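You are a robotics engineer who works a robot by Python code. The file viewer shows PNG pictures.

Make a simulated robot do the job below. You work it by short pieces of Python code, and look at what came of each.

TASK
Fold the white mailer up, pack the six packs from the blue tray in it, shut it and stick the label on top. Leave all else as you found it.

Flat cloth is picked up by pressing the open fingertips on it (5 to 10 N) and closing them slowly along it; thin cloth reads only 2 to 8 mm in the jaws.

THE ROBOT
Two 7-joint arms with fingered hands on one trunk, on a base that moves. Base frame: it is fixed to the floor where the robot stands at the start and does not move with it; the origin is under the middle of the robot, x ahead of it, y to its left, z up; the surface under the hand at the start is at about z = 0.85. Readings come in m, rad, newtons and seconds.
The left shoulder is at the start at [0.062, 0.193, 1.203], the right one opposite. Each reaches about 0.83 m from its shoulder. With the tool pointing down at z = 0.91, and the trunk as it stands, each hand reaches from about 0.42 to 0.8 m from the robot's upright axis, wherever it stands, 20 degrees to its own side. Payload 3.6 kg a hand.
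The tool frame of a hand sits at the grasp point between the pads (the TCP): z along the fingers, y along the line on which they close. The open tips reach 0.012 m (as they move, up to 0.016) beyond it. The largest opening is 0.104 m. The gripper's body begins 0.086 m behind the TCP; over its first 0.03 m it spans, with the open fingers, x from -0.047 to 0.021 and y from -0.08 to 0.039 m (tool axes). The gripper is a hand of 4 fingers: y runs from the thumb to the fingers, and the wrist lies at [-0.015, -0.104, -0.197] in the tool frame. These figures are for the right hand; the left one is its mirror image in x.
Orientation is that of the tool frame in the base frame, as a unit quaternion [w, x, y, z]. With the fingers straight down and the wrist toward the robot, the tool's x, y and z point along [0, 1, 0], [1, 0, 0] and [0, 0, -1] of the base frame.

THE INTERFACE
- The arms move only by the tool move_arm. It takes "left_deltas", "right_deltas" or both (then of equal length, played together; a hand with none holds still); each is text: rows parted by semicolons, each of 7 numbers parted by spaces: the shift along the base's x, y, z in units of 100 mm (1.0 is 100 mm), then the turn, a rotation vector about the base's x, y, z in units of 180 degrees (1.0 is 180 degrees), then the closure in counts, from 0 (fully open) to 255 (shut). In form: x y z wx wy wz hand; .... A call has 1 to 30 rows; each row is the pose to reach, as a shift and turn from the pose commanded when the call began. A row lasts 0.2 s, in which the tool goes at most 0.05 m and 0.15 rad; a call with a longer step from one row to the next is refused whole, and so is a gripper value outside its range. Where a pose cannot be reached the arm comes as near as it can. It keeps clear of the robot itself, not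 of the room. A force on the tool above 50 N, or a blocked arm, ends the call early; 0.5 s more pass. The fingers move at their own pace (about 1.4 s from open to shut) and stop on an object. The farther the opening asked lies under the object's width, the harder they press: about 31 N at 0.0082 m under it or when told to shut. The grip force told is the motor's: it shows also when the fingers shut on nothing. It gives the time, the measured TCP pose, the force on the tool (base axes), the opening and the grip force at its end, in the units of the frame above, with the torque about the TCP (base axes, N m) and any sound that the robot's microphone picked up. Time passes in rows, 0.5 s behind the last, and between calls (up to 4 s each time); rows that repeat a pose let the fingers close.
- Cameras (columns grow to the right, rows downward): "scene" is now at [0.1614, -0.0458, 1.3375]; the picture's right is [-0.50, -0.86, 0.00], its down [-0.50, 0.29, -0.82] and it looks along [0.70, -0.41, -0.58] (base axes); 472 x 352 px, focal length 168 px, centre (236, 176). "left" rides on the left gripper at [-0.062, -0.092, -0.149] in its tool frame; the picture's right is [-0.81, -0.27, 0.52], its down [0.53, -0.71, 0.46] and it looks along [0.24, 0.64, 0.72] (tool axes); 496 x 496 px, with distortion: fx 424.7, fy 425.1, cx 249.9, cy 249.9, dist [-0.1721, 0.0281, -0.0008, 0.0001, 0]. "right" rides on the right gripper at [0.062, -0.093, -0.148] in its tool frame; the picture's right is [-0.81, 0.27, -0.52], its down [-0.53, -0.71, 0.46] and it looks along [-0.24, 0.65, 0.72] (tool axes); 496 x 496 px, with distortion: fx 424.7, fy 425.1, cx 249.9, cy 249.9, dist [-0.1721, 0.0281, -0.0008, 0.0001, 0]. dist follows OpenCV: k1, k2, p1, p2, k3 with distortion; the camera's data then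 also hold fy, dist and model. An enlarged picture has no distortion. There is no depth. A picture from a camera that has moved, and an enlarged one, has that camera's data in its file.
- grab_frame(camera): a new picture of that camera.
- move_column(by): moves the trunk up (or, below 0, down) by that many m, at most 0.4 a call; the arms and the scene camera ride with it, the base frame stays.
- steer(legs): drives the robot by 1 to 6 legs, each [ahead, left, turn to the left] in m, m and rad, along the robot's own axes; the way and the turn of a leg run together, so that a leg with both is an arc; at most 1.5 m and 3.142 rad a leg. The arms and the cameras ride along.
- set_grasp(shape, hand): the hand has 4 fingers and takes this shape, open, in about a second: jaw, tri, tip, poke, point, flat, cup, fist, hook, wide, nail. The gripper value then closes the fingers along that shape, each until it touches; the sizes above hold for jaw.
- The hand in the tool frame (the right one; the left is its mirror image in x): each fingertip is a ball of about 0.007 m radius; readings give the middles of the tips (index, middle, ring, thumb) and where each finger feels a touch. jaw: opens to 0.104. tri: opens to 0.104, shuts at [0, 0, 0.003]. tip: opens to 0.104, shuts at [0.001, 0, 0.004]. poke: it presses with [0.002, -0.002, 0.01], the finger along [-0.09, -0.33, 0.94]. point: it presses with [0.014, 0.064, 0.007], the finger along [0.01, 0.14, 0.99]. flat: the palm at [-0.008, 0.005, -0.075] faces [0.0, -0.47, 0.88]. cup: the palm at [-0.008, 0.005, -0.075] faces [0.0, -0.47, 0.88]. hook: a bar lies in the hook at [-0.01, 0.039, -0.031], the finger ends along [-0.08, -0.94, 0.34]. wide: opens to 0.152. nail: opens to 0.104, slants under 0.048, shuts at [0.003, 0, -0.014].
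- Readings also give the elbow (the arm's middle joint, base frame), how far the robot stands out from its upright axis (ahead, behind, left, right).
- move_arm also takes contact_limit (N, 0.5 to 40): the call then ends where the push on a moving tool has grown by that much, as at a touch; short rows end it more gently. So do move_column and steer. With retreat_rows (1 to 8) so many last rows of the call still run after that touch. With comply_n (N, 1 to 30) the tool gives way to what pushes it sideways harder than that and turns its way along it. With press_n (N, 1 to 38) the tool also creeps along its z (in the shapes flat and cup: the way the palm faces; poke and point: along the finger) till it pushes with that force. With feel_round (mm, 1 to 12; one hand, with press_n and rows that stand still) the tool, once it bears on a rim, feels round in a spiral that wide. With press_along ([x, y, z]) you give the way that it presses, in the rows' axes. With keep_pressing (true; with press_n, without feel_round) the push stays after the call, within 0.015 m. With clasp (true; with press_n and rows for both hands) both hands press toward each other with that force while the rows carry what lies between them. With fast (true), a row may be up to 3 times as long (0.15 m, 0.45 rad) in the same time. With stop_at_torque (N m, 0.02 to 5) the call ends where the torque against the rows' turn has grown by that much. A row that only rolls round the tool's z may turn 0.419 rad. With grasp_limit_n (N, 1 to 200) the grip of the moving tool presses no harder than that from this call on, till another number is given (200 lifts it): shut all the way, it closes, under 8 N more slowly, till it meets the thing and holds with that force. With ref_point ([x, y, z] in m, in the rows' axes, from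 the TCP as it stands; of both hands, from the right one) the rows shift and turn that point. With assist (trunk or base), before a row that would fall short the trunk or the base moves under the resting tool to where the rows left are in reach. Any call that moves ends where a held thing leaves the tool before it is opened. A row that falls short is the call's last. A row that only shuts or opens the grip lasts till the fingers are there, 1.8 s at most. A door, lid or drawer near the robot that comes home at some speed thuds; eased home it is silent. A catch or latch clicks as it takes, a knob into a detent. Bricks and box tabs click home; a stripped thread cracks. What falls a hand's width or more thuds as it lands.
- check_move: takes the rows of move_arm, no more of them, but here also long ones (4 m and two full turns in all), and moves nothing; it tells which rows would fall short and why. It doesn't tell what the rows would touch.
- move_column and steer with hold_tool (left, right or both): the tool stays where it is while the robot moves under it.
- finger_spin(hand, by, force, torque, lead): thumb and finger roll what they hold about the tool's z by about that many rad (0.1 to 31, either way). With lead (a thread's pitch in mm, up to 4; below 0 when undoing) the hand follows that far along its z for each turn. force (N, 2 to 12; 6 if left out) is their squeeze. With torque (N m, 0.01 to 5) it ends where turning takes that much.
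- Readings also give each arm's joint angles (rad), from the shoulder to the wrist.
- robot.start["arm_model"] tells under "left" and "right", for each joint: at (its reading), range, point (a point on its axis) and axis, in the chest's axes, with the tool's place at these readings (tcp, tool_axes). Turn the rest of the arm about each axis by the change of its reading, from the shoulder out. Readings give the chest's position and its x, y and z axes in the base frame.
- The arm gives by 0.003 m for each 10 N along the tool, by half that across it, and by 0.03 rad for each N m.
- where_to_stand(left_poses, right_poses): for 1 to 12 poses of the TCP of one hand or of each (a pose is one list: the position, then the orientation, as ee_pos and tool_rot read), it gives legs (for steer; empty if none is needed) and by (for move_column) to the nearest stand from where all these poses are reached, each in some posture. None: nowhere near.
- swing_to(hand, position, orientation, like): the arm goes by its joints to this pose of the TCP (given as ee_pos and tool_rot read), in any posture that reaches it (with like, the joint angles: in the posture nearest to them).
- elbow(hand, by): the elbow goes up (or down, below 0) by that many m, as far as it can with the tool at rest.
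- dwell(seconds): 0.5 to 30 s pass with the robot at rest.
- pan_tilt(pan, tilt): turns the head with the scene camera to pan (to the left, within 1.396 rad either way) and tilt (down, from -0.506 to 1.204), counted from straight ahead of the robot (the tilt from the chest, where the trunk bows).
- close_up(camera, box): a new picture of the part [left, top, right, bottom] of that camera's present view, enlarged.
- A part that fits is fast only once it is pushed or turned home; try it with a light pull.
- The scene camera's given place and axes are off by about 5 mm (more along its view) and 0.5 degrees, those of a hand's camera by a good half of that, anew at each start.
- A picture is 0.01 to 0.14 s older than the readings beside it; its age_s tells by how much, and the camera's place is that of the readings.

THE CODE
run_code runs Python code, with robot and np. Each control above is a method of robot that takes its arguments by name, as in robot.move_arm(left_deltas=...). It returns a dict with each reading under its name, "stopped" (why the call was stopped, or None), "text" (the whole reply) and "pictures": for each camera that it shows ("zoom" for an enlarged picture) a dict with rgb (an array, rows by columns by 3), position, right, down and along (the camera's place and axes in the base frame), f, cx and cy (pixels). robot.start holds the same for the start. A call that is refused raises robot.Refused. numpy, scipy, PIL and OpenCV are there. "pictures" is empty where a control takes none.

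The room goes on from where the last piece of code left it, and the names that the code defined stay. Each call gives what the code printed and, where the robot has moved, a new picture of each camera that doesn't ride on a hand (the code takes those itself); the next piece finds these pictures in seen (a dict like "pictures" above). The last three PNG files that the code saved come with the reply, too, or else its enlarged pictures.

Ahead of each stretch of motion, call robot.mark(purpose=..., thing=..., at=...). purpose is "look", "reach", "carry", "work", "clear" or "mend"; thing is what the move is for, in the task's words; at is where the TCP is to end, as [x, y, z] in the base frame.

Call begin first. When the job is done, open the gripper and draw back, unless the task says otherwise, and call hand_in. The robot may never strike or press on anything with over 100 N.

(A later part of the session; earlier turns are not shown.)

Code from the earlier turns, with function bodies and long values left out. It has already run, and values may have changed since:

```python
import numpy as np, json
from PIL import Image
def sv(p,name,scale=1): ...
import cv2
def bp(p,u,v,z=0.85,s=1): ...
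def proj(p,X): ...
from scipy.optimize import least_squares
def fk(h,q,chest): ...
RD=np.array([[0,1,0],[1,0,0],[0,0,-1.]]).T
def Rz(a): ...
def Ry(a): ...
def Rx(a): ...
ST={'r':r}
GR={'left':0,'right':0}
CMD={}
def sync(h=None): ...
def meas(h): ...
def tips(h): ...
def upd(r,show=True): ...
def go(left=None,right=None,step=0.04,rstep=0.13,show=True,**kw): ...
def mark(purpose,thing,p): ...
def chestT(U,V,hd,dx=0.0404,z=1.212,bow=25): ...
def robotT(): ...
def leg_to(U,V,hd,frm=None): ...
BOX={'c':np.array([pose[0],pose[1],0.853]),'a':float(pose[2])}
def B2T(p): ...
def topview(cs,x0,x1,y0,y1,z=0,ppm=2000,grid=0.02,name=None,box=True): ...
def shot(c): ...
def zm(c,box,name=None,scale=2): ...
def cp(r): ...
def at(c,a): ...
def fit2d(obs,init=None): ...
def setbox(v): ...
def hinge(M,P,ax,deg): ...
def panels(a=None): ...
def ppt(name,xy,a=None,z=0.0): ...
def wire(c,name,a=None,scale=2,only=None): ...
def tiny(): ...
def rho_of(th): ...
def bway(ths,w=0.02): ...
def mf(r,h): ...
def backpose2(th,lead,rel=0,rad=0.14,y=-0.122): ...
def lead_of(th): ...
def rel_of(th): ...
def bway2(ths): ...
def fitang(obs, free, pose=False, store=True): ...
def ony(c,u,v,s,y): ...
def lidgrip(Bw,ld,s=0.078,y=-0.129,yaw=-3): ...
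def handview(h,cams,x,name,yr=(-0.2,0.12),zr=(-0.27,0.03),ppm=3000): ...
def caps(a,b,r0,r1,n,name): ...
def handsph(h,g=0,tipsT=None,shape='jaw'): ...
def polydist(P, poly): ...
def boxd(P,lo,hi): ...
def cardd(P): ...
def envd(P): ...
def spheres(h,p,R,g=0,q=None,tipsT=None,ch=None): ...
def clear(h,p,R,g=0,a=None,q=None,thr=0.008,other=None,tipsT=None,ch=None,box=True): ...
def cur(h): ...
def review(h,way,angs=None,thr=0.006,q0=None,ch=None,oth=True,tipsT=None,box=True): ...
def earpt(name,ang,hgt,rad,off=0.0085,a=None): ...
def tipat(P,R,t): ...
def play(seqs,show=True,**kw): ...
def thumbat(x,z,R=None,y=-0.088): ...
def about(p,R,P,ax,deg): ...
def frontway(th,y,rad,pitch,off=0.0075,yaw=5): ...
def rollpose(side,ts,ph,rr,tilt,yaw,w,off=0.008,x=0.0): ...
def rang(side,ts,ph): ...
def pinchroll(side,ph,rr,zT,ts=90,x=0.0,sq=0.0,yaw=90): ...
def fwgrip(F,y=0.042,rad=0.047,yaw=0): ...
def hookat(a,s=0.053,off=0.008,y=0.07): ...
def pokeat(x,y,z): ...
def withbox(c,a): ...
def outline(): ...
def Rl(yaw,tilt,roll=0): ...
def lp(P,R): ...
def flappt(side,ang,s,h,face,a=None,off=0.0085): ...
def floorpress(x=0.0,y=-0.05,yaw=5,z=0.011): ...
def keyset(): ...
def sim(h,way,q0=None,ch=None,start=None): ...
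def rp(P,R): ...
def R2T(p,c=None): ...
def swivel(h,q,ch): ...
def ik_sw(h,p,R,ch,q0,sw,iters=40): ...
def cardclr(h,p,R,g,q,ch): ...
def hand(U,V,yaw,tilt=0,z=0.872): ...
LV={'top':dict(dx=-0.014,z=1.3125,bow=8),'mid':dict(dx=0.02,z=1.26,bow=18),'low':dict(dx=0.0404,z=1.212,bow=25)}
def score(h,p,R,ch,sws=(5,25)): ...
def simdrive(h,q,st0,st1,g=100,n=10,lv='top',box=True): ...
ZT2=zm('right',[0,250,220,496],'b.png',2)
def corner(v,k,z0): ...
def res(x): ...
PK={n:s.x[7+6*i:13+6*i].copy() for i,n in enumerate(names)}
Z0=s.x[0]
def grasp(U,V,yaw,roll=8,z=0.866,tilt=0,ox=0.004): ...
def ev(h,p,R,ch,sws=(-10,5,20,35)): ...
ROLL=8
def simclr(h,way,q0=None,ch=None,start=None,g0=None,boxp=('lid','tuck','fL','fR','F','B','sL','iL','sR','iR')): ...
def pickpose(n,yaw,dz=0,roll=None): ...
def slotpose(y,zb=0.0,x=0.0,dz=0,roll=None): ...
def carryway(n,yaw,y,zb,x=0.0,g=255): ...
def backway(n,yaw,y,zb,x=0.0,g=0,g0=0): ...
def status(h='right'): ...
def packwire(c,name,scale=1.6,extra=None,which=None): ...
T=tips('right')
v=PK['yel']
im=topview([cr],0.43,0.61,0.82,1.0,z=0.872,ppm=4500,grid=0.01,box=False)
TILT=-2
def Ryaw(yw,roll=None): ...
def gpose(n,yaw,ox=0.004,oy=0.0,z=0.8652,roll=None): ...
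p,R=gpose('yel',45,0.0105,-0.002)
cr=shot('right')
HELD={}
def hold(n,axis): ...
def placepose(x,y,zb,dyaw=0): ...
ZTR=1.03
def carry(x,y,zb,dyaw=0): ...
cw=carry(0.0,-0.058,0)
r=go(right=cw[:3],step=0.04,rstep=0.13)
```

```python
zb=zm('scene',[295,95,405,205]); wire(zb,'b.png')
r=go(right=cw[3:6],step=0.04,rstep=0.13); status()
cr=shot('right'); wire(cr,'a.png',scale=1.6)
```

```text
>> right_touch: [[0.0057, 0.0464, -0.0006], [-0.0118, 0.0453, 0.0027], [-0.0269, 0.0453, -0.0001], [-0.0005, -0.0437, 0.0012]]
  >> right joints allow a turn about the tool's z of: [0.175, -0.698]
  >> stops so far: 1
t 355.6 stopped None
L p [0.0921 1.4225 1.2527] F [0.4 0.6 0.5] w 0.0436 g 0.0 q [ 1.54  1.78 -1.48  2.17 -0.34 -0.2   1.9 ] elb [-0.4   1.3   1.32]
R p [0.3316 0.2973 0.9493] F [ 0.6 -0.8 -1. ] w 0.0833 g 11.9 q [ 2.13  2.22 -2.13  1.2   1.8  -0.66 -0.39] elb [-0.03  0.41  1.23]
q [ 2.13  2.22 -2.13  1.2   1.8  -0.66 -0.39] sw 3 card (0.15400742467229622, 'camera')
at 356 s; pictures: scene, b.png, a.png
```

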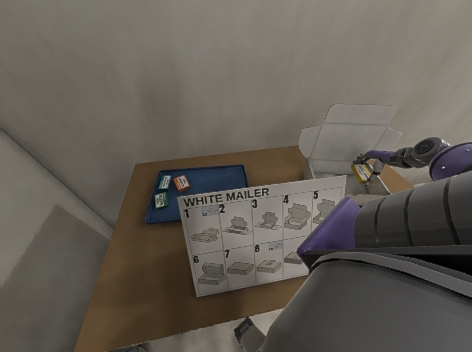

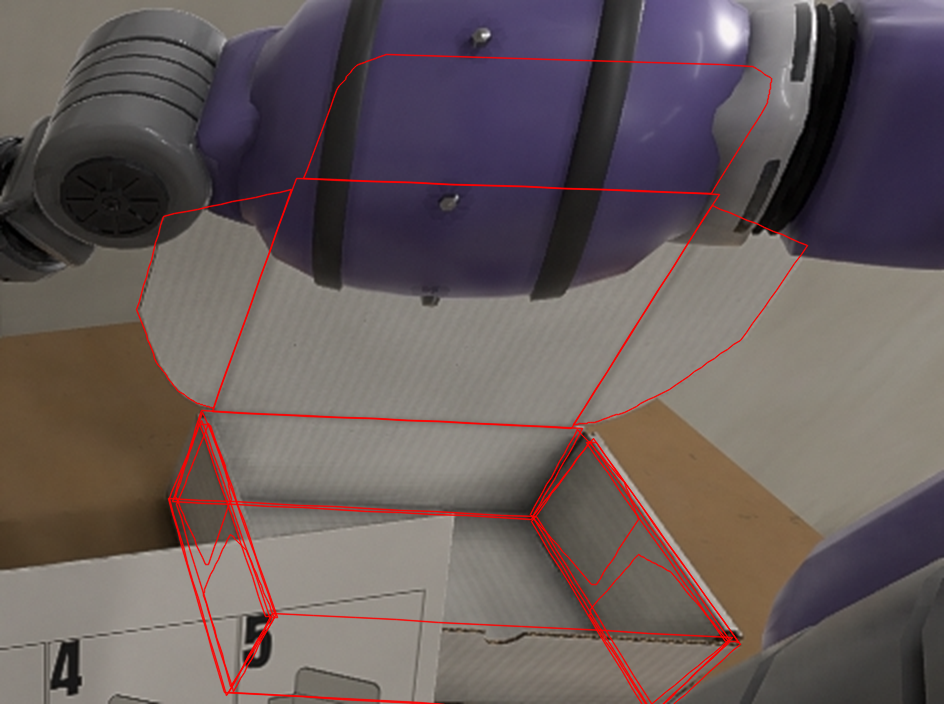

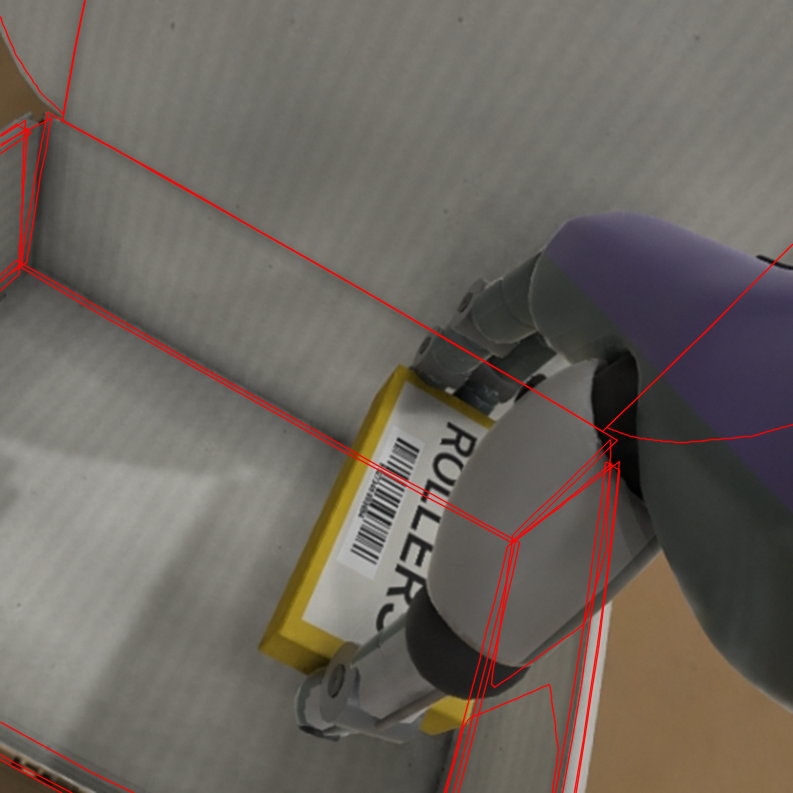

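```python
def setdown(x,y,zb,dyaw=0,gopen=0,deeper=0.0005):
    ps,Rs=placepose(x,y,zb,dyaw)
    r=go(right=[(ps+[0,0,0.012],Rs,255)],step=0.03,show=False)
    if r.get('bad'): return r
    r=go(right=[(ps-[0,0,deeper],Rs,255)],step=0.006,contact_limit=3,show=False); print('down',r['stopped'],(meas('right')[0]-ps).round(4),r['right_contact_force'])
    p,R=CMD['right']
    mark('clear','packs',p+[0,0,0.09])
    r=go(right=[(p,R,gopen)],show=False); print('open',r['right_width'],r.get('right_touch'))
    n=HELD['n']; P=B2T([x,y,zb]); PK[n]=np.array([P[0],P[1],BOX['a']+dyaw,*PK[n][3:6],P[2]])
    return r
r=setdown(0.0,-0.058,0); status()
cr=shot('right'); packwire(cr,'a.png')
```

```text
>> right_touch: [[0.0063, 0.0476, -0.0011], [-0.0105, 0.0461, 0.0039], [-0.0281, 0.0451, 0.0005], [0.0, -0.0434, 0.0013]]
  >> right joints allow a turn about the tool's z of: [0.0, -0.349]
  >> stops so far: 1
  >> stopped in row 3 (right hand): the force on the tool changed by as much as was asked; the commanded pose now lies on the row's line, as far along as the tool got
t 358.3 stopped stopped in row 3 (right hand): the force on the tool changed by as much as was asked; the commanded pose now lies on the row's line, as far along as the tool got
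L p [0.0922 1.4224 1.2526] F [ 0.3 -0.5 -1.1] w 0.0436 g 0.0 q [ 1.54  1.78 -1.48  2.17 -0.34 -0.2   1.9 ] elb [-0.4   1.3   1.32]
R p [0.3324 0.2973 0.8647] F [-0.1  0.3  0.2] w 0.0831 g 12.9 q [ 2.47  2.23 -2.4   0.94  1.84 -0.63 -0.63] elb [0.01 0.44 1.17]
down stopped in row 3 (right hand): the force on the tool changed by as much as was asked; the commanded pose now lies on the row's line, as far along as the tool got [ 0.001   0.0014 -0.0009] [0.0, 0.3, 0.2]
open 0.1014 None
q [ 2.47  2.23 -2.4   0.94  1.84 -0.63 -0.63] sw -3 card (0.15546148134598983, 'forearm')
at 360 s; pictures: scene, a.png
```

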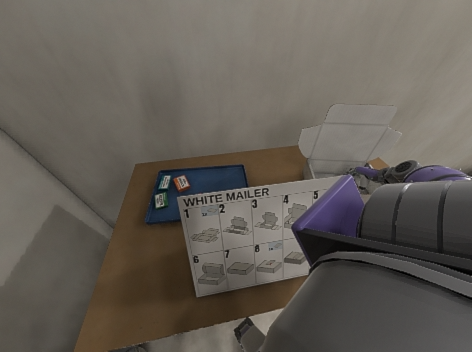

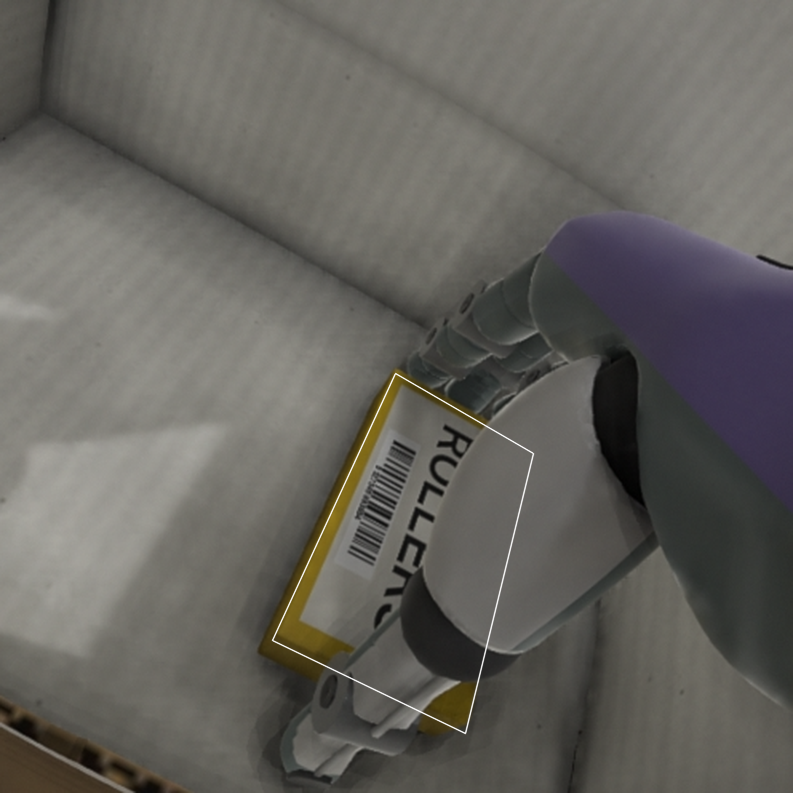

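```python
def back(n,yaw,g,ox=0.006,oy=0.0,roll=None,z=0.8652,hov=0.075):
    p,R=gpose(n,yaw,ox,oy,z,roll); ps,Rs=CMD['right']; g0=GR['right']; a=BOX['a']; f=lambda t:Ryaw(yaw*(1-t)+a*t,roll)
    return [(np.array([ps[0],ps[1],0.955]),Rs,g0),(np.array([ps[0]+0.01,ps[1]+0.045,1.0]),f(1),g0),(np.array([0.385,0.54,ZTR]),f(0.8),g),(np.array([0.425,min(0.72,p[1]-0.11),ZTR]),f(0.42),g),(np.array([p[0]*0.8+0.085,p[1]-0.03,0.99]),f(0.08),g),(p+[0,0,hov],R,g)],(p,R,g)
bw,gp=back('red',120.7,0); q,o=simclr('right',bw+[gp]); print(q.round(2),o)
if o['e']<1e-3 and o.get('card',(99,))[0]>35:
    mark('reach','packs',gp[0])
    r=go(right=bw,step=0.045,rstep=0.14); status(); print(simclr('right',[gp]))
    cr=shot('right'); packwire(cr,'a.png')
```

```text
[ 1.37  0.56 -1.91  0.84  2.51 -1.08 -1.68] {'m': 0.23, 'e': 0.0001, 'sw': 22, 'card': (57, 'elbow')}
  >> right joints allow a turn about the tool's z of: [0.873, -0.698]
  >> stops so far: 1
t 365.3 stopped None
L p [0.092  1.4219 1.2529] F [ 0.1 -0.8 -1. ] w 0.0436 g 0.0 q [ 1.54  1.77 -1.49  2.17 -0.34 -0.2   1.9 ] elb [-0.41  1.3   1.32]
R p [0.3662 0.9479 0.94  ] F [ 0.8  0.6 -0.1] w 0.1014 g 0.0 q [ 1.54  0.7  -1.94  1.1   2.46 -1.08 -1.51] elb [0.28 0.69 1.26]
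q [ 1.54  0.7  -1.94  1.1   2.46 -1.08 -1.51] sw 20 card (0.09797381294139089, 'upper')
(array([ 1.3661,  0.5647, -1.9016,  0.8447,  2.5013, -1.077 , -1.6719]), {'m': 0.36, 'e': 0.0001, 'sw': 21, 'card': (57, 'elbow')})
at 365 s; pictures: scene, a.png
```

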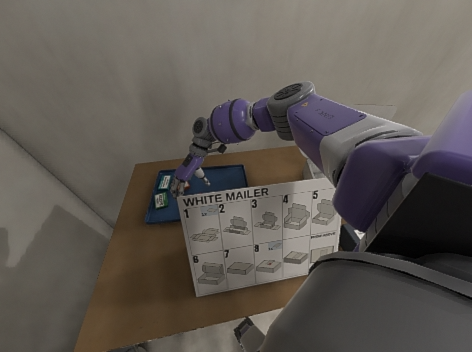

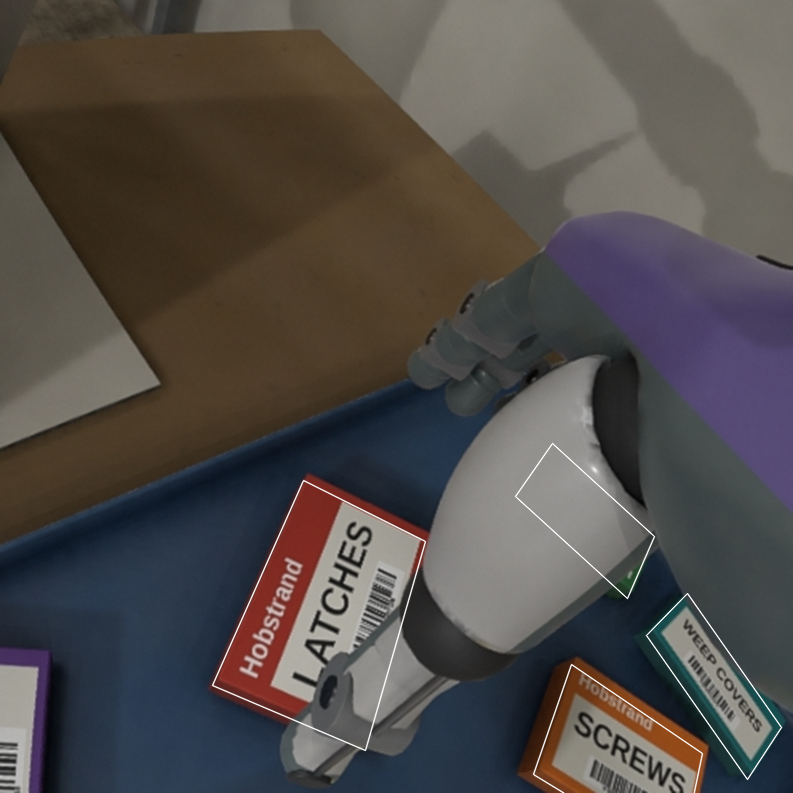

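```python
CPUR=cr
def pick(n,yaw,axis,g,**kw):
    p,R=gpose(n,yaw,**kw)
    r=go(right=[(p+[0,0,0.022],R,g)],step=0.03,show=False)
    if r.get('bad'): return False
    r=go(right=[(p,R,g)],step=0.012,contact_limit=4,show=False); print('down',r['stopped'],r.get('right_touch'),(meas('right')[0]-p).round(4))
    if meas('right')[0][2]>p[2]+0.003: return False
    p,R=CMD['right']
    r=go(right=[(p,R,255)],grasp_limit_n=12,show=False); print('grip',r['right_width'],r['right_gripper_force'],r.get('right_touch'))
    print(((tips('right')-[*PK[n][:2],0.853])@Rz(axis)).round(4).tolist()); status()
    if abs(r['right_width']-PK[n][3])>0.009: return False
    hold(n,axis); return True
def bring(x,y,zb,**kw):
    cw=carry(x,y,zb); q,o=simclr('right',cw); print(q.round(2),o)
    if o['e']>1e-3 or o.get('card',(99,))[0]<30: print('NOT RUN'); return False
    mark('carry','packs',cw[-1][0])
    r=go(right=cw[:6],step=0.04,rstep=0.13,show=False); print('carried',r['stopped'],r['right_width'],r.get('right_touch'))
    if r.get('bad') or r['right_width']<0.05: return False
    sv(shot('right'),'b.png',1.3)
    setdown(x,y,zb,**kw); return True
ok=pick('red',120.7,120.7,0,ox=0.006,oy=0.003)
if ok: ok=bring(0.0,0.002,0)
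status(); cr=shot('right'); packwire(cr,'a.png')
```

```text
down None None [ 0.0001 -0.0011  0.0009]
grip 0.0787 0.1 [[0.007, 0.0399, 0.0029], [-0.0143, 0.0492, 0.0117], None, [-0.0013, -0.0466, 0.0035]]
[[0.0479, 0.012, 0.0124], [0.0508, -0.005, 0.0098], [0.0505, -0.0206, 0.0116], [-0.0483, 0.0071, 0.0104]]
q [ 1.35  0.57 -1.86  0.86  2.46 -1.08 -1.65] sw 19 card (0.05465721156749865, 'elbow')
[ 2.19  2.14 -2.5   1.25  1.73 -0.34 -0.14] {'m': 0.06, 'e': 0.0, 'sw': 17, 'card': (63, 'camera')}
carried None 0.0784 [[0.0061, 0.0405, 0.0036], [-0.0109, 0.0398, 0.0042], [-0.0277, 0.0412, 0.0005], [0.0002, -0.0451, 0.0018]]
down None [-0.0003 -0.0011 -0.0006] [-0.4, -0.7, -0.4]
open 0.0982 None
q [ 2.2   2.12 -2.54  1.23  1.8  -0.31 -0.2 ] sw 18 card (0.12127072478507672, 'camera')
at 381 s; pictures: scene, b.png, a.png
```

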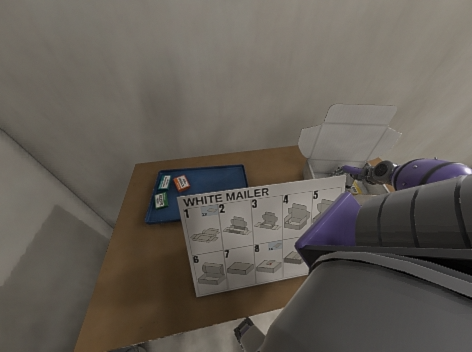

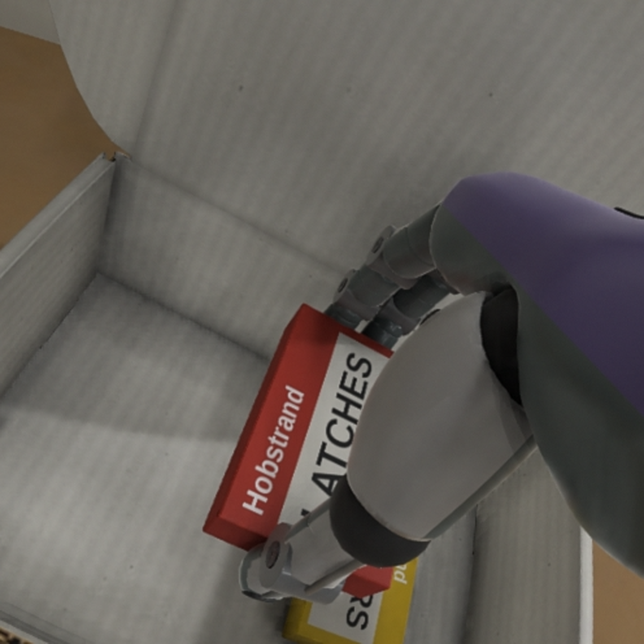

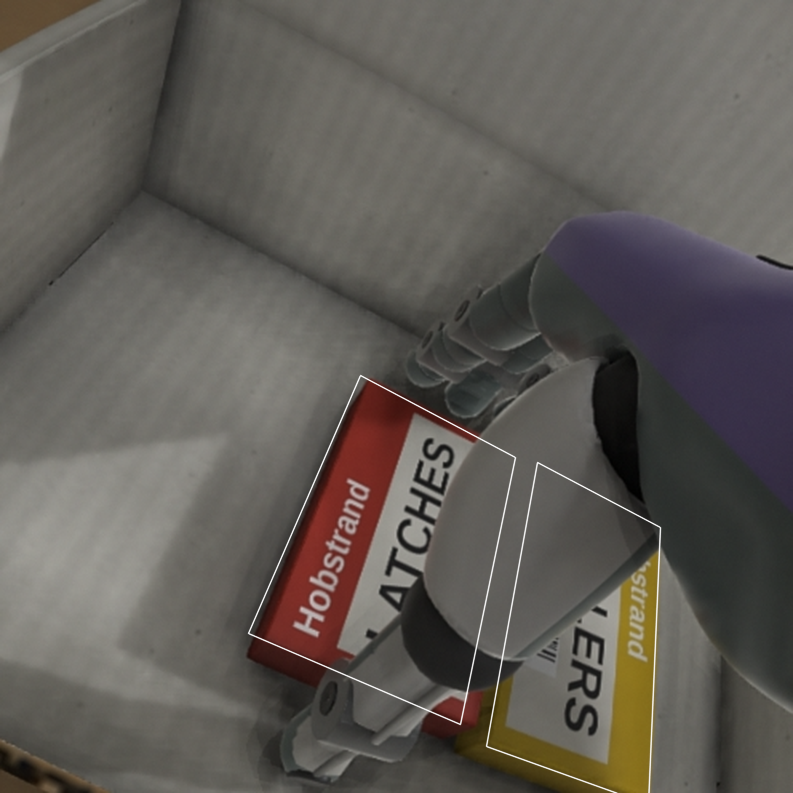

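```python
bw,gp=back('ora',19.1,20,roll=6,z=0.8648); q,o=simclr('right',bw+[gp]); print(q.round(2),o)
if o['e']<1e-3 and o.get('card',(99,))[0]>35:
    mark('reach','packs',gp[0])
    r=go(right=bw,step=0.045,rstep=0.14); status(); print(simclr('right',[gp]))
    cr=shot('right'); packwire(cr,'a.png'); print((meas('right')[0]-CMD['right'][0]).round(4))
```

```text
[ 1.37  0.51 -1.87  1.08  0.73 -0.61  1.41] {'m': 0.16, 'e': 0.0001, 'sw': 15, 'card': (55, 'elbow')}
  >> right joints allow a turn about the tool's z of: [1.222, -0.349]
  >> stops so far: 1
t 386.3 stopped None
L p [0.0924 1.4227 1.2528] F [-0.1 -0.8 -0.3] w 0.0436 g 0.0 q [ 1.54  1.78 -1.48  2.17 -0.34 -0.2   1.9 ] elb [-0.4   1.3   1.32]
R p [0.491  1.0182 0.9405] F [1.2 0.6 0.2] w 0.096 g 0.1 q [ 1.53  0.61 -1.87  1.29  0.83 -0.73  1.37] elb [0.28 0.71 1.25]
q [ 1.53  0.61 -1.87  1.29  0.83 -0.73  1.37] sw 15 card (0.09331704416385762, 'upper')
(array([ 1.3786,  0.5126, -1.887 ,  1.0815,  0.736 , -0.603 ,  1.4223]), {'m': 0.68, 'e': 0.0, 'sw': 16, 'card': (57, 'elbow')})
[0.0009 0.0003 0.0007]
at 386 s; pictures: scene, a.png
```

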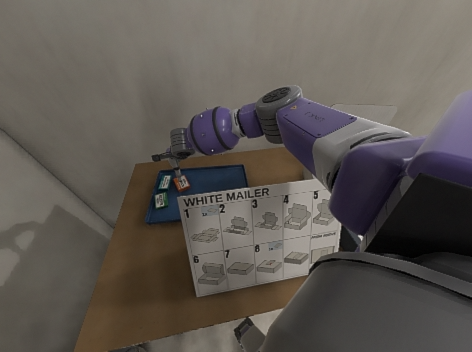

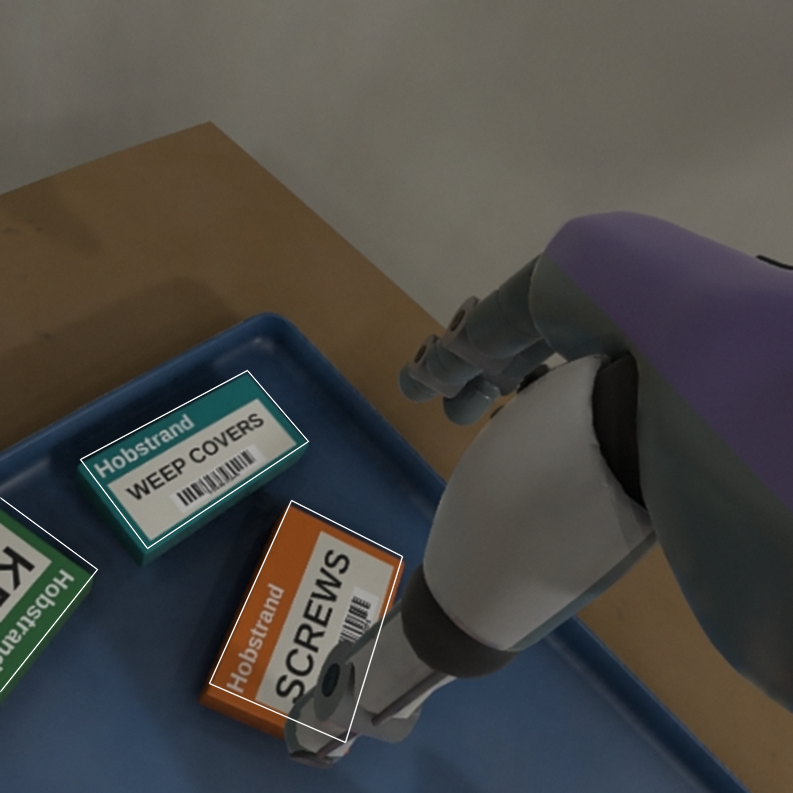

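```python
CORA=cr
PK['ora'][:2]+=(Rz(19.1)@[-0.002,0,0])[:2]
ok=pick('ora',19.1,19.1,20,ox=0.006,roll=6,z=0.8645)
if ok: ok=bring(0.0,0.062,0,gopen=15)
status(); cr=shot('right'); packwire(cr,'a.png')
```

```text
down None [None, None, None, [-0.0001, -0.0558, 0.0095]] [ 0.0003 -0.0015  0.001 ]
grip 0.0858 0.0 [None, None, None, [-0.005, -0.0554, 0.0106]]
[[0.0469, 0.0112, 0.0091], [0.0463, -0.0071, 0.0103], [0.0439, -0.0227, 0.0114], [-0.0507, 0.0054, 0.0098]]
q [ 1.39  0.52 -1.9   1.1   0.73 -0.6   1.44] sw 17 card (0.05929795255883916, 'elbow')
q [ 1.39  0.52 -1.9   1.1   0.73 -0.6   1.44] sw 17 card (0.05929795255883916, 'elbow')
at 389 s; pictures: scene, a.png
```

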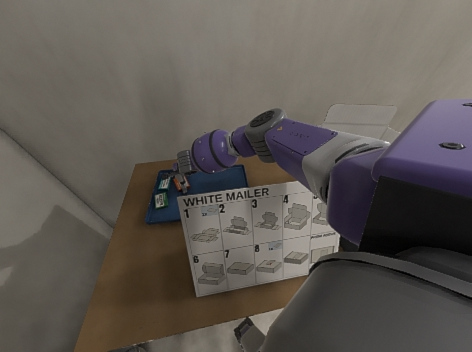

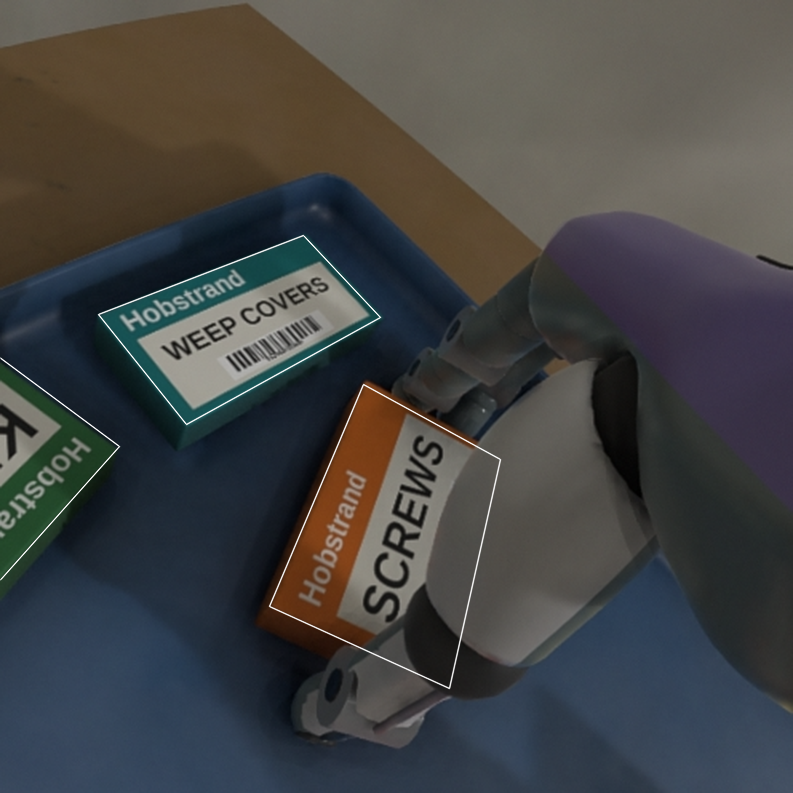

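```python
p,R=CMD['right']
r=go(right=[(p+[0,0,0.0015],R,255)]*3,show=False); print('grip',r['right_width'],r['right_gripper_force'],r.get('right_touch'))
print(((tips('right')-[*PK['ora'][:2],0.853])@Rz(19.1)).round(4).tolist())
ok=abs(r['right_width']-PK['ora'][3])<0.008 and r['right_gripper_force']>6
if ok:
    hold('ora',19.1); ok=bring(0.0,0.062,0,gopen=15)
status(); cr=shot('right'); packwire(cr,'a.png')
```

```text
grip 0.0775 11.5 [[0.0075, 0.04, -0.0012], [-0.0114, 0.039, 0.0045], [-0.0272, 0.037, 0.0001], [-0.0016, -0.0388, 0.0067]]
[[0.0459, 0.0113, 0.0107], [0.0427, -0.0072, 0.0107], [0.0421, -0.0228, 0.0131], [-0.0422, 0.0067, 0.0087]]
[ 1.99  2.01 -2.53  1.49  0.87 -0.22  0.93] {'m': 0.04, 'e': 0.0001, 'sw': 29, 'card': (51, 'camera')}
carried None 0.077 [[0.0063, 0.0393, 0.0004], [-0.0107, 0.0376, 0.0042], [-0.027, 0.0372, 0.0001], [-0.0009, -0.037, 0.0028]]
down None [-0.0008 -0.0013  0.0008] [-0.2, -0.3, -0.7]
open 0.0953 None
q [ 2.15  2.11 -2.54  1.47  1.03 -0.31  0.63] sw 19 card (0.08233966129112666, 'forearm')
at 399 s; pictures: scene, b.png, a.png
```

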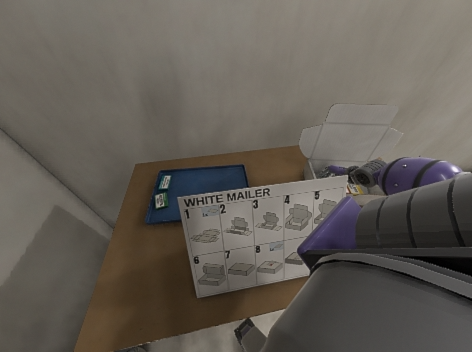

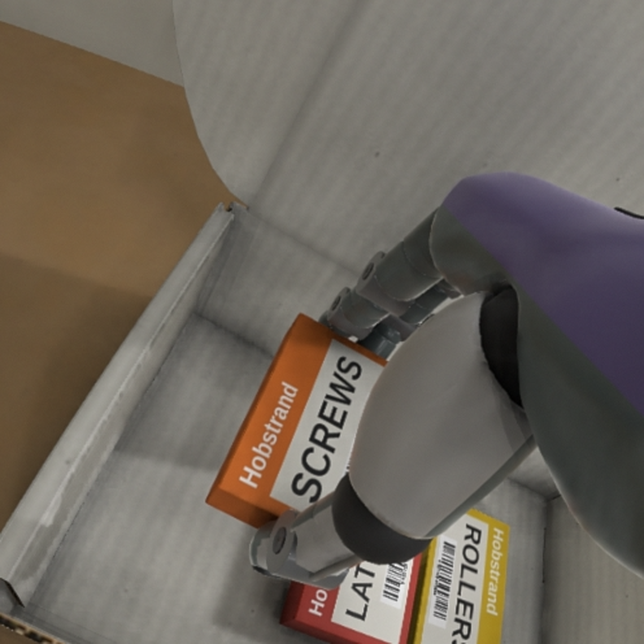

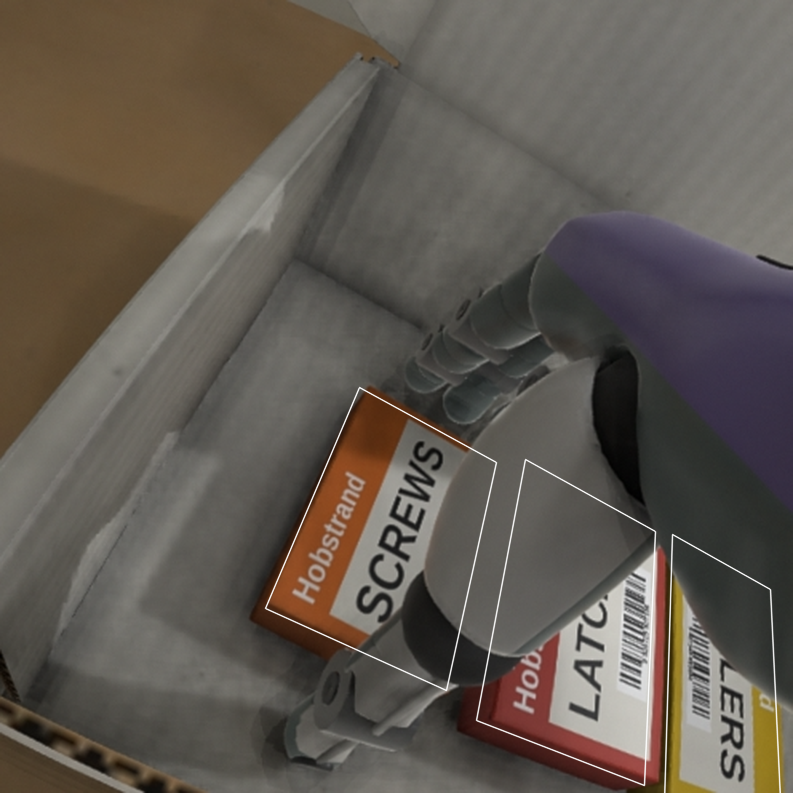

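```python
print('purple corner seen',bp(CPUR,50,652,0.866,1.6).round(4),'fit',corner(PK['pur'],'BR',0.853).round(4))
for uv in ((0,548),(405,381)): print('front rim',bp(CPUR,*uv,0.872,1.6).round(4))
bw,gp=back('pur',141,0,ox=0.0,roll=6,z=0.8655); q,o=simclr('right',bw+[gp]); print(q.round(2),o)
if o['e']<1e-3 and o.get('card',(99,))[0]>35:
    mark('reach','packs',gp[0])
    r=go(right=bw,step=0.045,rstep=0.14); status(); print(simclr('right',[gp]))
    cr=shot('right'); packwire(cr,'a.png'); print((meas('right')[0]-CMD['right'][0]).round(4))
```

```text
purple corner seen [0.3326 0.869  0.866 ] fit [0.3354 0.8644 0.8661]
front rim [0.2972 0.8712 0.872 ]
front rim [0.3103 1.0496 0.872 ]
[ 1.45  0.78 -2.06  0.97  2.5  -1.25 -2.08] {'m': 0.17, 'e': 0.0, 'sw': 32, 'card': (51, 'camera')}
  >> right joints allow a turn about the tool's z of: [1.222, -1.571]
  >> stops so far: 1
t 404.2 stopped None
L p [0.092  1.4219 1.253 ] F [-0.8  0.1 -0.8] w 0.0436 g 0.1 q [ 1.54  1.78 -1.49  2.17 -0.34 -0.2   1.9 ] elb [-0.4   1.3   1.31]
R p [0.3596 0.8203 0.9416] F [-1.  -0.1  0.4] w 0.0994 g 0.1 q [ 1.6   0.9  -2.04  1.18  2.43 -1.31 -1.93] elb [0.27 0.62 1.27]
q [ 1.6   0.9  -2.04  1.18  2.43 -1.31 -1.93] sw 26 card (0.11088534857804193, 'upper')
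(array([ 1.4125,  0.7722, -2.0234,  0.9501,  2.4752, -1.2661, -2.0809]), {'m': 0.39, 'e': 0.0, 'sw': 30, 'card': (73, 'upper')})
[-0.0009 -0.0002  0.0011]
at 404 s; pictures: scene, a.png
```

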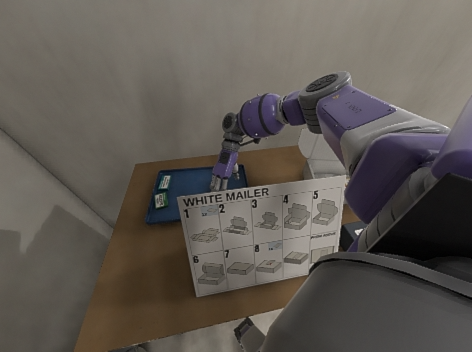

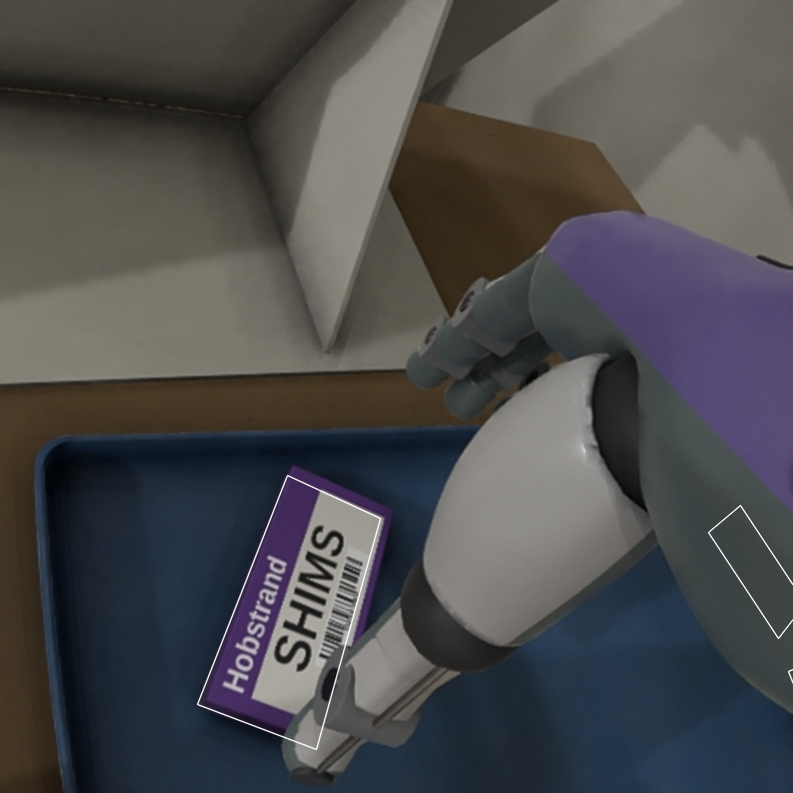

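```python
v0=PK['pur'].copy()
ob=[(cr,1.6,'TR',(293,466)),(cr,1.6,'BR',(391,511)),(cr,1.6,'TL',(203,700)),(CPUR,1.6,'BR',(50,652))]
s=least_squares(lambda x:np.concatenate([proj(c_,corner(np.r_[x,v0[5]],k,Z0))[0]*sc-uv for c_,sc,k,uv in ob]),v0[:5],x_scale='jac'); print(s.x.round(4),s.fun.round(1))
PK['pur']=np.r_[s.x,v0[5]]
def tipview(c,n,p,R,name,w=0.0595):
    U,V=PK[n][:2]; im=topview([c],U-0.085,U+0.085,V-0.085,V+0.085,z=0.868,ppm=4500,grid=0.01,box=False)
    T=p+np.array([[0.006,w-0.001,0.003],[-0.011,w,0.004],[-0.028,w,0],[0,-w,0.002]])@R.T
    for t in T: cv2.circle(im,(int((V+0.085-t[1])*4500),int((U+0.085-t[0])*4500)),32,(255,255,0),1)
    Image.fromarray(im).save(name); print(((T-[U,V,0.853])@Rz(PK[n][2])).round(4))
tipview(cr,'pur',*gpose('pur',PK['pur'][2]-3,0.0,-0.001,0.8655,6),'a.png')
```

```text
[  0.3589   0.824  143.9624   0.0954   0.0429] [-0.   0.2 -2.5 -0.4 -0.  -0.   1.8 -0.1]
[[ 0.0578  0.003   0.0122]
 [ 0.058  -0.0138  0.0094]
 [ 0.0569 -0.0311  0.0116]
 [-0.0603  0.0036  0.0084]]
at 404 s; pictures: a.png
```

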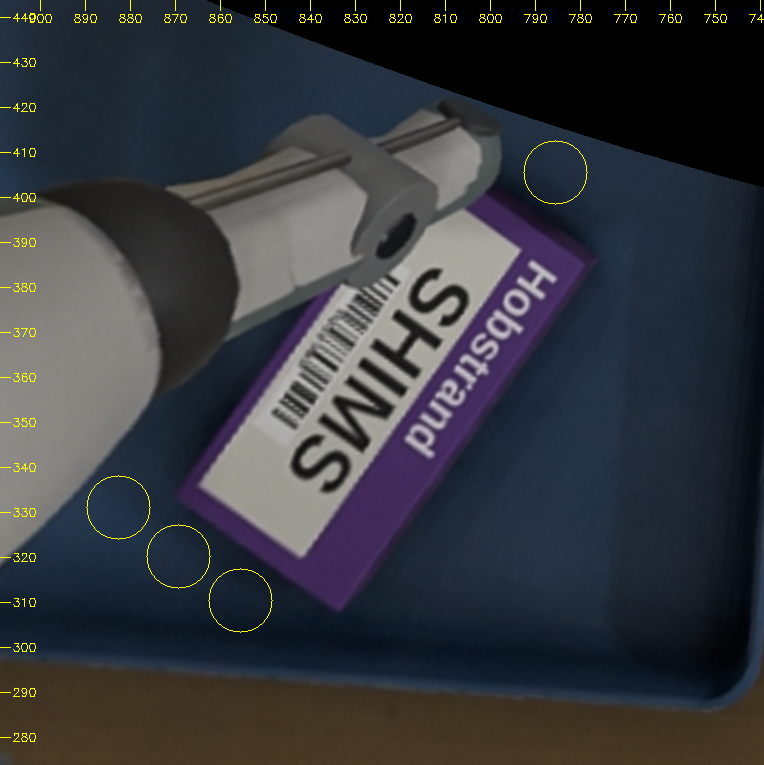

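```python
TILT=-1
def pick(n,yaw,axis,g,**kw):
    p,R=gpose(n,yaw,**kw)
    r=go(right=[(p+[0,0,0.022],R,g)],step=0.03,show=False)
    if r.get('bad'): return False
    d=meas('right')[0]-(p+[0,0,0.022]); d[2]=0; p=p-np.clip(d,-0.002,0.002)*0.7
    r=go(right=[(p,R,g)],step=0.012,contact_limit=4,show=False); print('down',r['stopped'],r.get('right_touch'),(meas('right')[0]-p).round(4))
    if meas('right')[0][2]>p[2]+0.003: return False
    p,R=CMD['right']
    r=go(right=[(p,R,255)]*3,grasp_limit_n=12,show=False); print('grip',r['right_width'],r['right_gripper_force'],r.get('right_touch'))
    print(((tips('right')-[*PK[n][:2],0.853])@Rz(axis)).round(4).tolist()); status()
    if abs(r['right_width']-PK[n][3])>0.009 or r['right_gripper_force']<5: return False
    hold(n,axis); return True
ax=PK['pur'][2]
ok=pick('pur',ax-1.5,ax,0,ox=0.001,oy=0.0,roll=3,z=0.8655)
if ok: ok=bring(0.0,-0.057,0.017)
status(); cr=shot('right'); packwire(cr,'a.png')
```

```text
down None None [ 0.0002 -0.002   0.0009]
grip 0.092 11.9 [[0.0058, 0.0465, 0.0016], [-0.0111, 0.0465, 0.0037], None, [0.0, -0.048, -0.0022]]
[[0.0496, 0.0057, 0.0125], [0.0507, -0.0105, 0.0097], [0.0429, -0.0283, 0.0118], [-0.0574, 0.0036, 0.0092]]
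q [ 1.43  0.81 -2.02  1.03  2.44 -1.22 -2.1 ] sw 29 card (0.07713924773429533, 'upper')
[ 2.22  2.19 -2.37  1.14  1.69 -0.48 -0.27] {'m': 0.2, 'e': 0.0001, 'sw': 10, 'card': (61, 'camera')}
carried None 0.0925 [[0.0066, 0.0459, 0.0023], [-0.011, 0.0456, 0.004], None, [0.0003, -0.0487, -0.0021]]
down None [ 0.0012 -0.0014  0.0005] [-0.6, 0.5, 1.8]
open 0.0972 None
q [ 2.25  2.18 -2.4   1.1   1.72 -0.48 -0.32] sw 9 card (0.15492317825692517, 'camera')
at 422 s; pictures: scene, b.png, a.png
```

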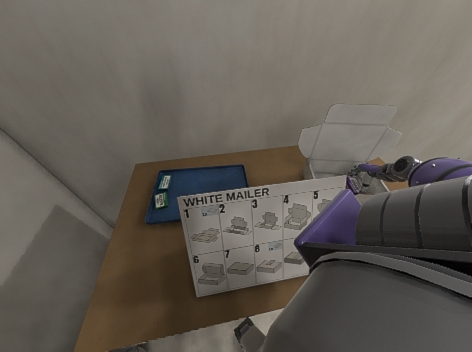

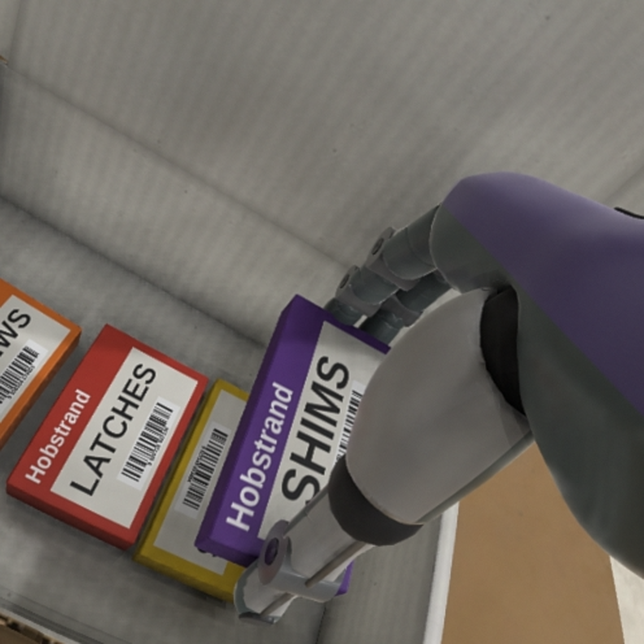

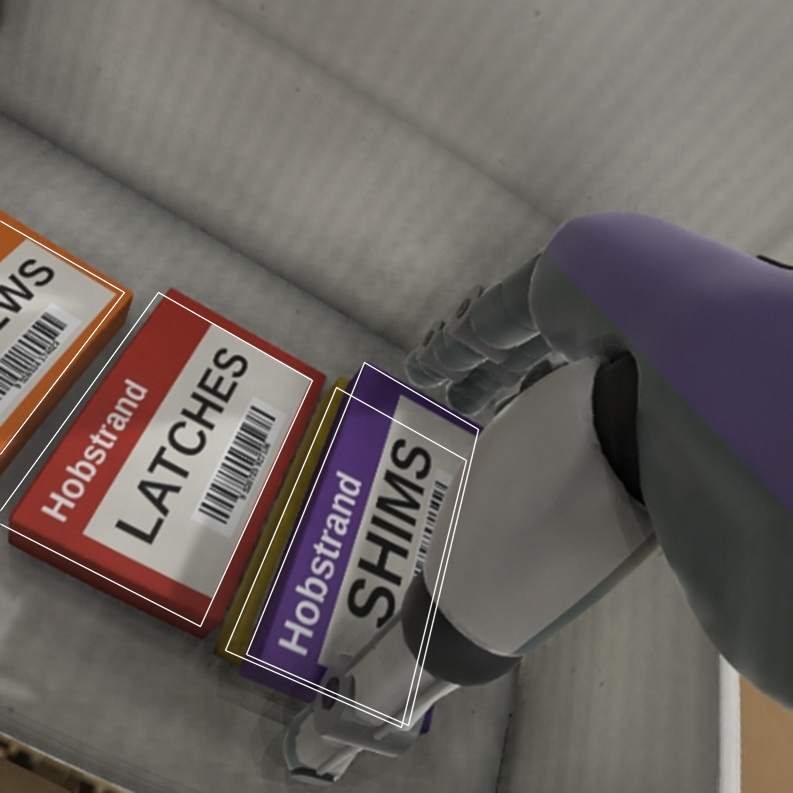

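```python
PK['grn'][:2]+=[-0.003,0]
TILT=-1
bw,gp=back('grn',10.8,40,ox=0.003,roll=5,z=0.8655)
q1,o=simclr('right',bw[:4]); print(o)
c=robotT()
for st in (tuple(c),(-0.105,0.93,30)):
    ch=chestT(*st,**LV['top']); p1,R1,_,_=fk('right',q1,ch)
    for n,yw in (('grn',10.8),('teal',-6.7)):
        b2,g2=back(n,yw,40,ox=0.003,roll=5,z=0.8655)
        print(np.round(st,3),n,simclr('right',b2[4:]+[g2],q1,ch,(p1,R1,40)))
tiny()
```

```text
{'m': 0.26, 'e': 0.0, 'sw': 10, 'F': (14, 'thumbTip'), 'card': (67, 'forearm')}
[-0.13   0.881 29.529] grn (array([ 1.4137,  0.2999, -1.958 ,  1.1715,  0.6658, -0.9139,  1.7846]), {'m': 0.43, 'e': 0.0, 'sw': 15, 'card': (27, 'forearm')})
[-0.13   0.881 29.529] teal (array([ 1.2942, -0.109 , -1.9399,  0.1045,  1.1549, -0.7242,  1.3278]), {'m': 0.07, 'e': 0.0076, 'sw': -163, 'card': (-1, 'elbow')})
[-0.105  0.93  30.   ] grn (array([ 1.4248,  0.4767, -1.9853,  1.4618,  0.5437, -0.9994,  1.9139]), {'m': 0.42, 'e': 0.0, 'sw': 15, 'card': (39, 'forearm')})
[-0.105  0.93  30.   ] teal (array([ 1.4012,  0.3085, -1.9374,  0.9263,  0.7962, -0.9272,  1.8029]), {'m': 0.45, 'e': 0.0, 'sw': 17, 'card': (58, 'upper')})
at 422 s; pictures: none.png
```

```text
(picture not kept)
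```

```python
mark('reach','packs',gp[0])
r=go(right=bw[:4],step=0.045,rstep=0.14,show=False); print(r['stopped'])
leg=leg_to(-0.107,0.935,30); print(leg)
r=upd(robot.steer(legs=[leg]),False); print(r['stopped'],robotT()); sync()
q,o=simclr('right',bw[4:]+[gp]); print(q.round(2),o)
if o['e']<1e-3 and o.get('card',(99,))[0]>30:
    r=go(right=bw[4:],step=0.045,rstep=0.14); status(); print(simclr('right',[gp]))
    cr=shot('right'); packwire(cr,'a.png'); print((meas('right')[0]-CMD['right'][0]).round(4))
```

```text
None
[0.0469, 0.036, 0.0082]
None [-0.105   0.9348 29.8727]
[ 1.42  0.5  -1.99  1.48  0.54 -1.    1.91] {'m': 0.43, 'e': 0.0, 'sw': 15, 'card': (39, 'forearm')}
  >> right joints allow a turn about the tool's z of: [1.745, -1.047]
  >> stops so far: 1
t 429.4 stopped None
L p [0.1105 1.4786 1.2523] F [-0.4 -0.1 -0.3] w 0.0436 g 0.1 q [ 1.55  1.78 -1.49  2.17 -0.33 -0.2   1.89] elb [-0.39  1.35  1.32]
R p [0.4096 1.0946 0.9418] F [-0.2 -0.8  0.8] w 0.0866 g 0.0 q [ 1.57  0.58 -1.94  1.66  0.66 -1.11  1.84] elb [0.31 0.78 1.26]
q [ 1.57  0.58 -1.94  1.66  0.66 -1.11  1.84] sw 14 card (0.05968582272253983, 'forearm')
(array([ 1.4171,  0.4993, -1.9793,  1.4805,  0.5333, -1.0032,  1.9143]), {'m': 0.59, 'e': 0.0, 'sw': 15, 'card': (39, 'forearm')})
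[0.0016 0.0009 0.0013]
at 429 s; pictures: scene, a.png
```

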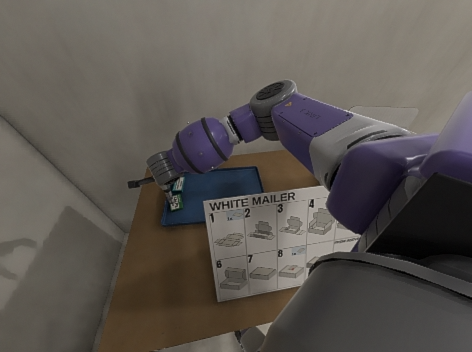

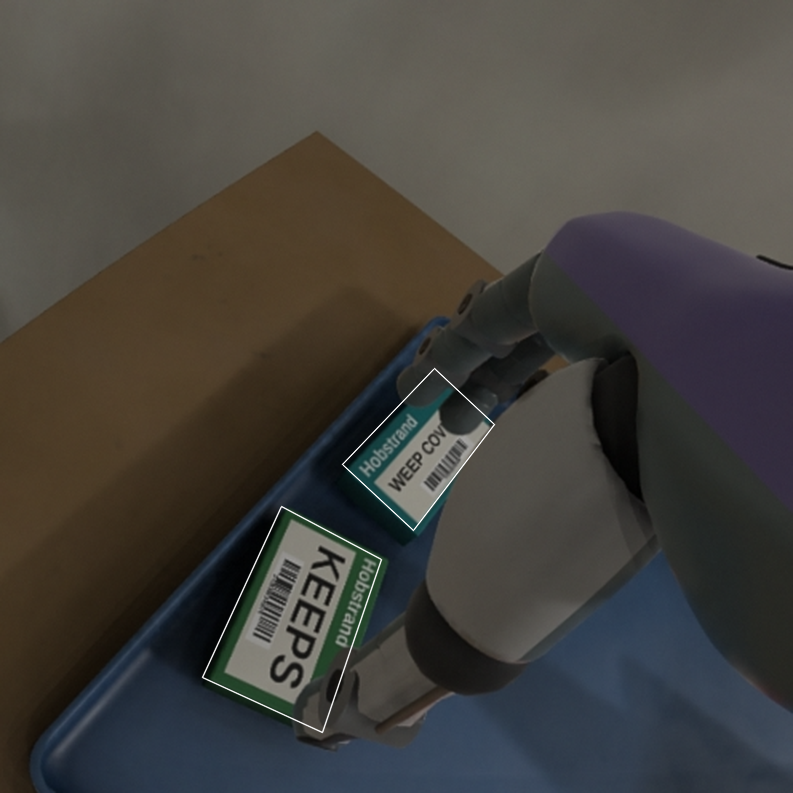

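```python
TILT=-0.7
PK['grn'][:2]+=[0.001,-0.001]
tipview(cr,'grn',*gpose('grn',10.8,0.003,-0.002,0.8645,3),'c.png',w=0.049)
ok=pick('grn',10.8,10.8,50,ox=0.003,oy=-0.002,roll=3,z=0.8645)
if ok: ok=bring(0.0,0.0,0.017,gopen=25)
status(); cr=shot('right'); packwire(cr,'a.png')
```

```text
[[-0.046  -0.0091  0.0094]
 [-0.047   0.0078  0.0075]
 [-0.047   0.025   0.0106]
 [ 0.051  -0.0032  0.0089]]
  >> right_touch: [-, -, [-0.0327, 0.0516, 0.0077], -]
  >> right joints allow a turn about the tool's z of: [1.571, -2.094]
  >> stops so far: 1
  >> stopped in row 2 (right hand): the force on the tool changed by as much as was asked; the commanded pose now lies on the row's line, as far along as the tool got
t 431.6 stopped stopped in row 2 (right hand): the force on the tool changed by as much as was asked; the commanded pose now lies on the row's line, as far along as the tool got
L p [0.1105 1.4782 1.2524] F [-0.8  0.6  0. ] w 0.0436 g 0.0 q [ 1.55  1.77 -1.49  2.17 -0.34 -0.2   1.89] elb [-0.39  1.35  1.32]
R p [0.4074 1.0931 0.8761] F [0.3 0.5 2.4] w 0.0845 g 0.1 q [ 1.44  0.5  -1.97  1.5   0.57 -1.04  1.87] elb [0.3  0.8  1.22]
down stopped in row 2 (right hand): the force on the tool changed by as much as was asked; the commanded pose now lies on the row's line, as far along as the tool got [None, None, [-0.0327, 0.0516, 0.0077], None] [0.0005 0.0006 0.0116]
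q [ 1.44  0.5  -1.97  1.5   0.57 -1.04  1.87] sw 15 card (0.039312459296984334, 'forearm')
at 432 s; pictures: scene, c.png, a.png
```

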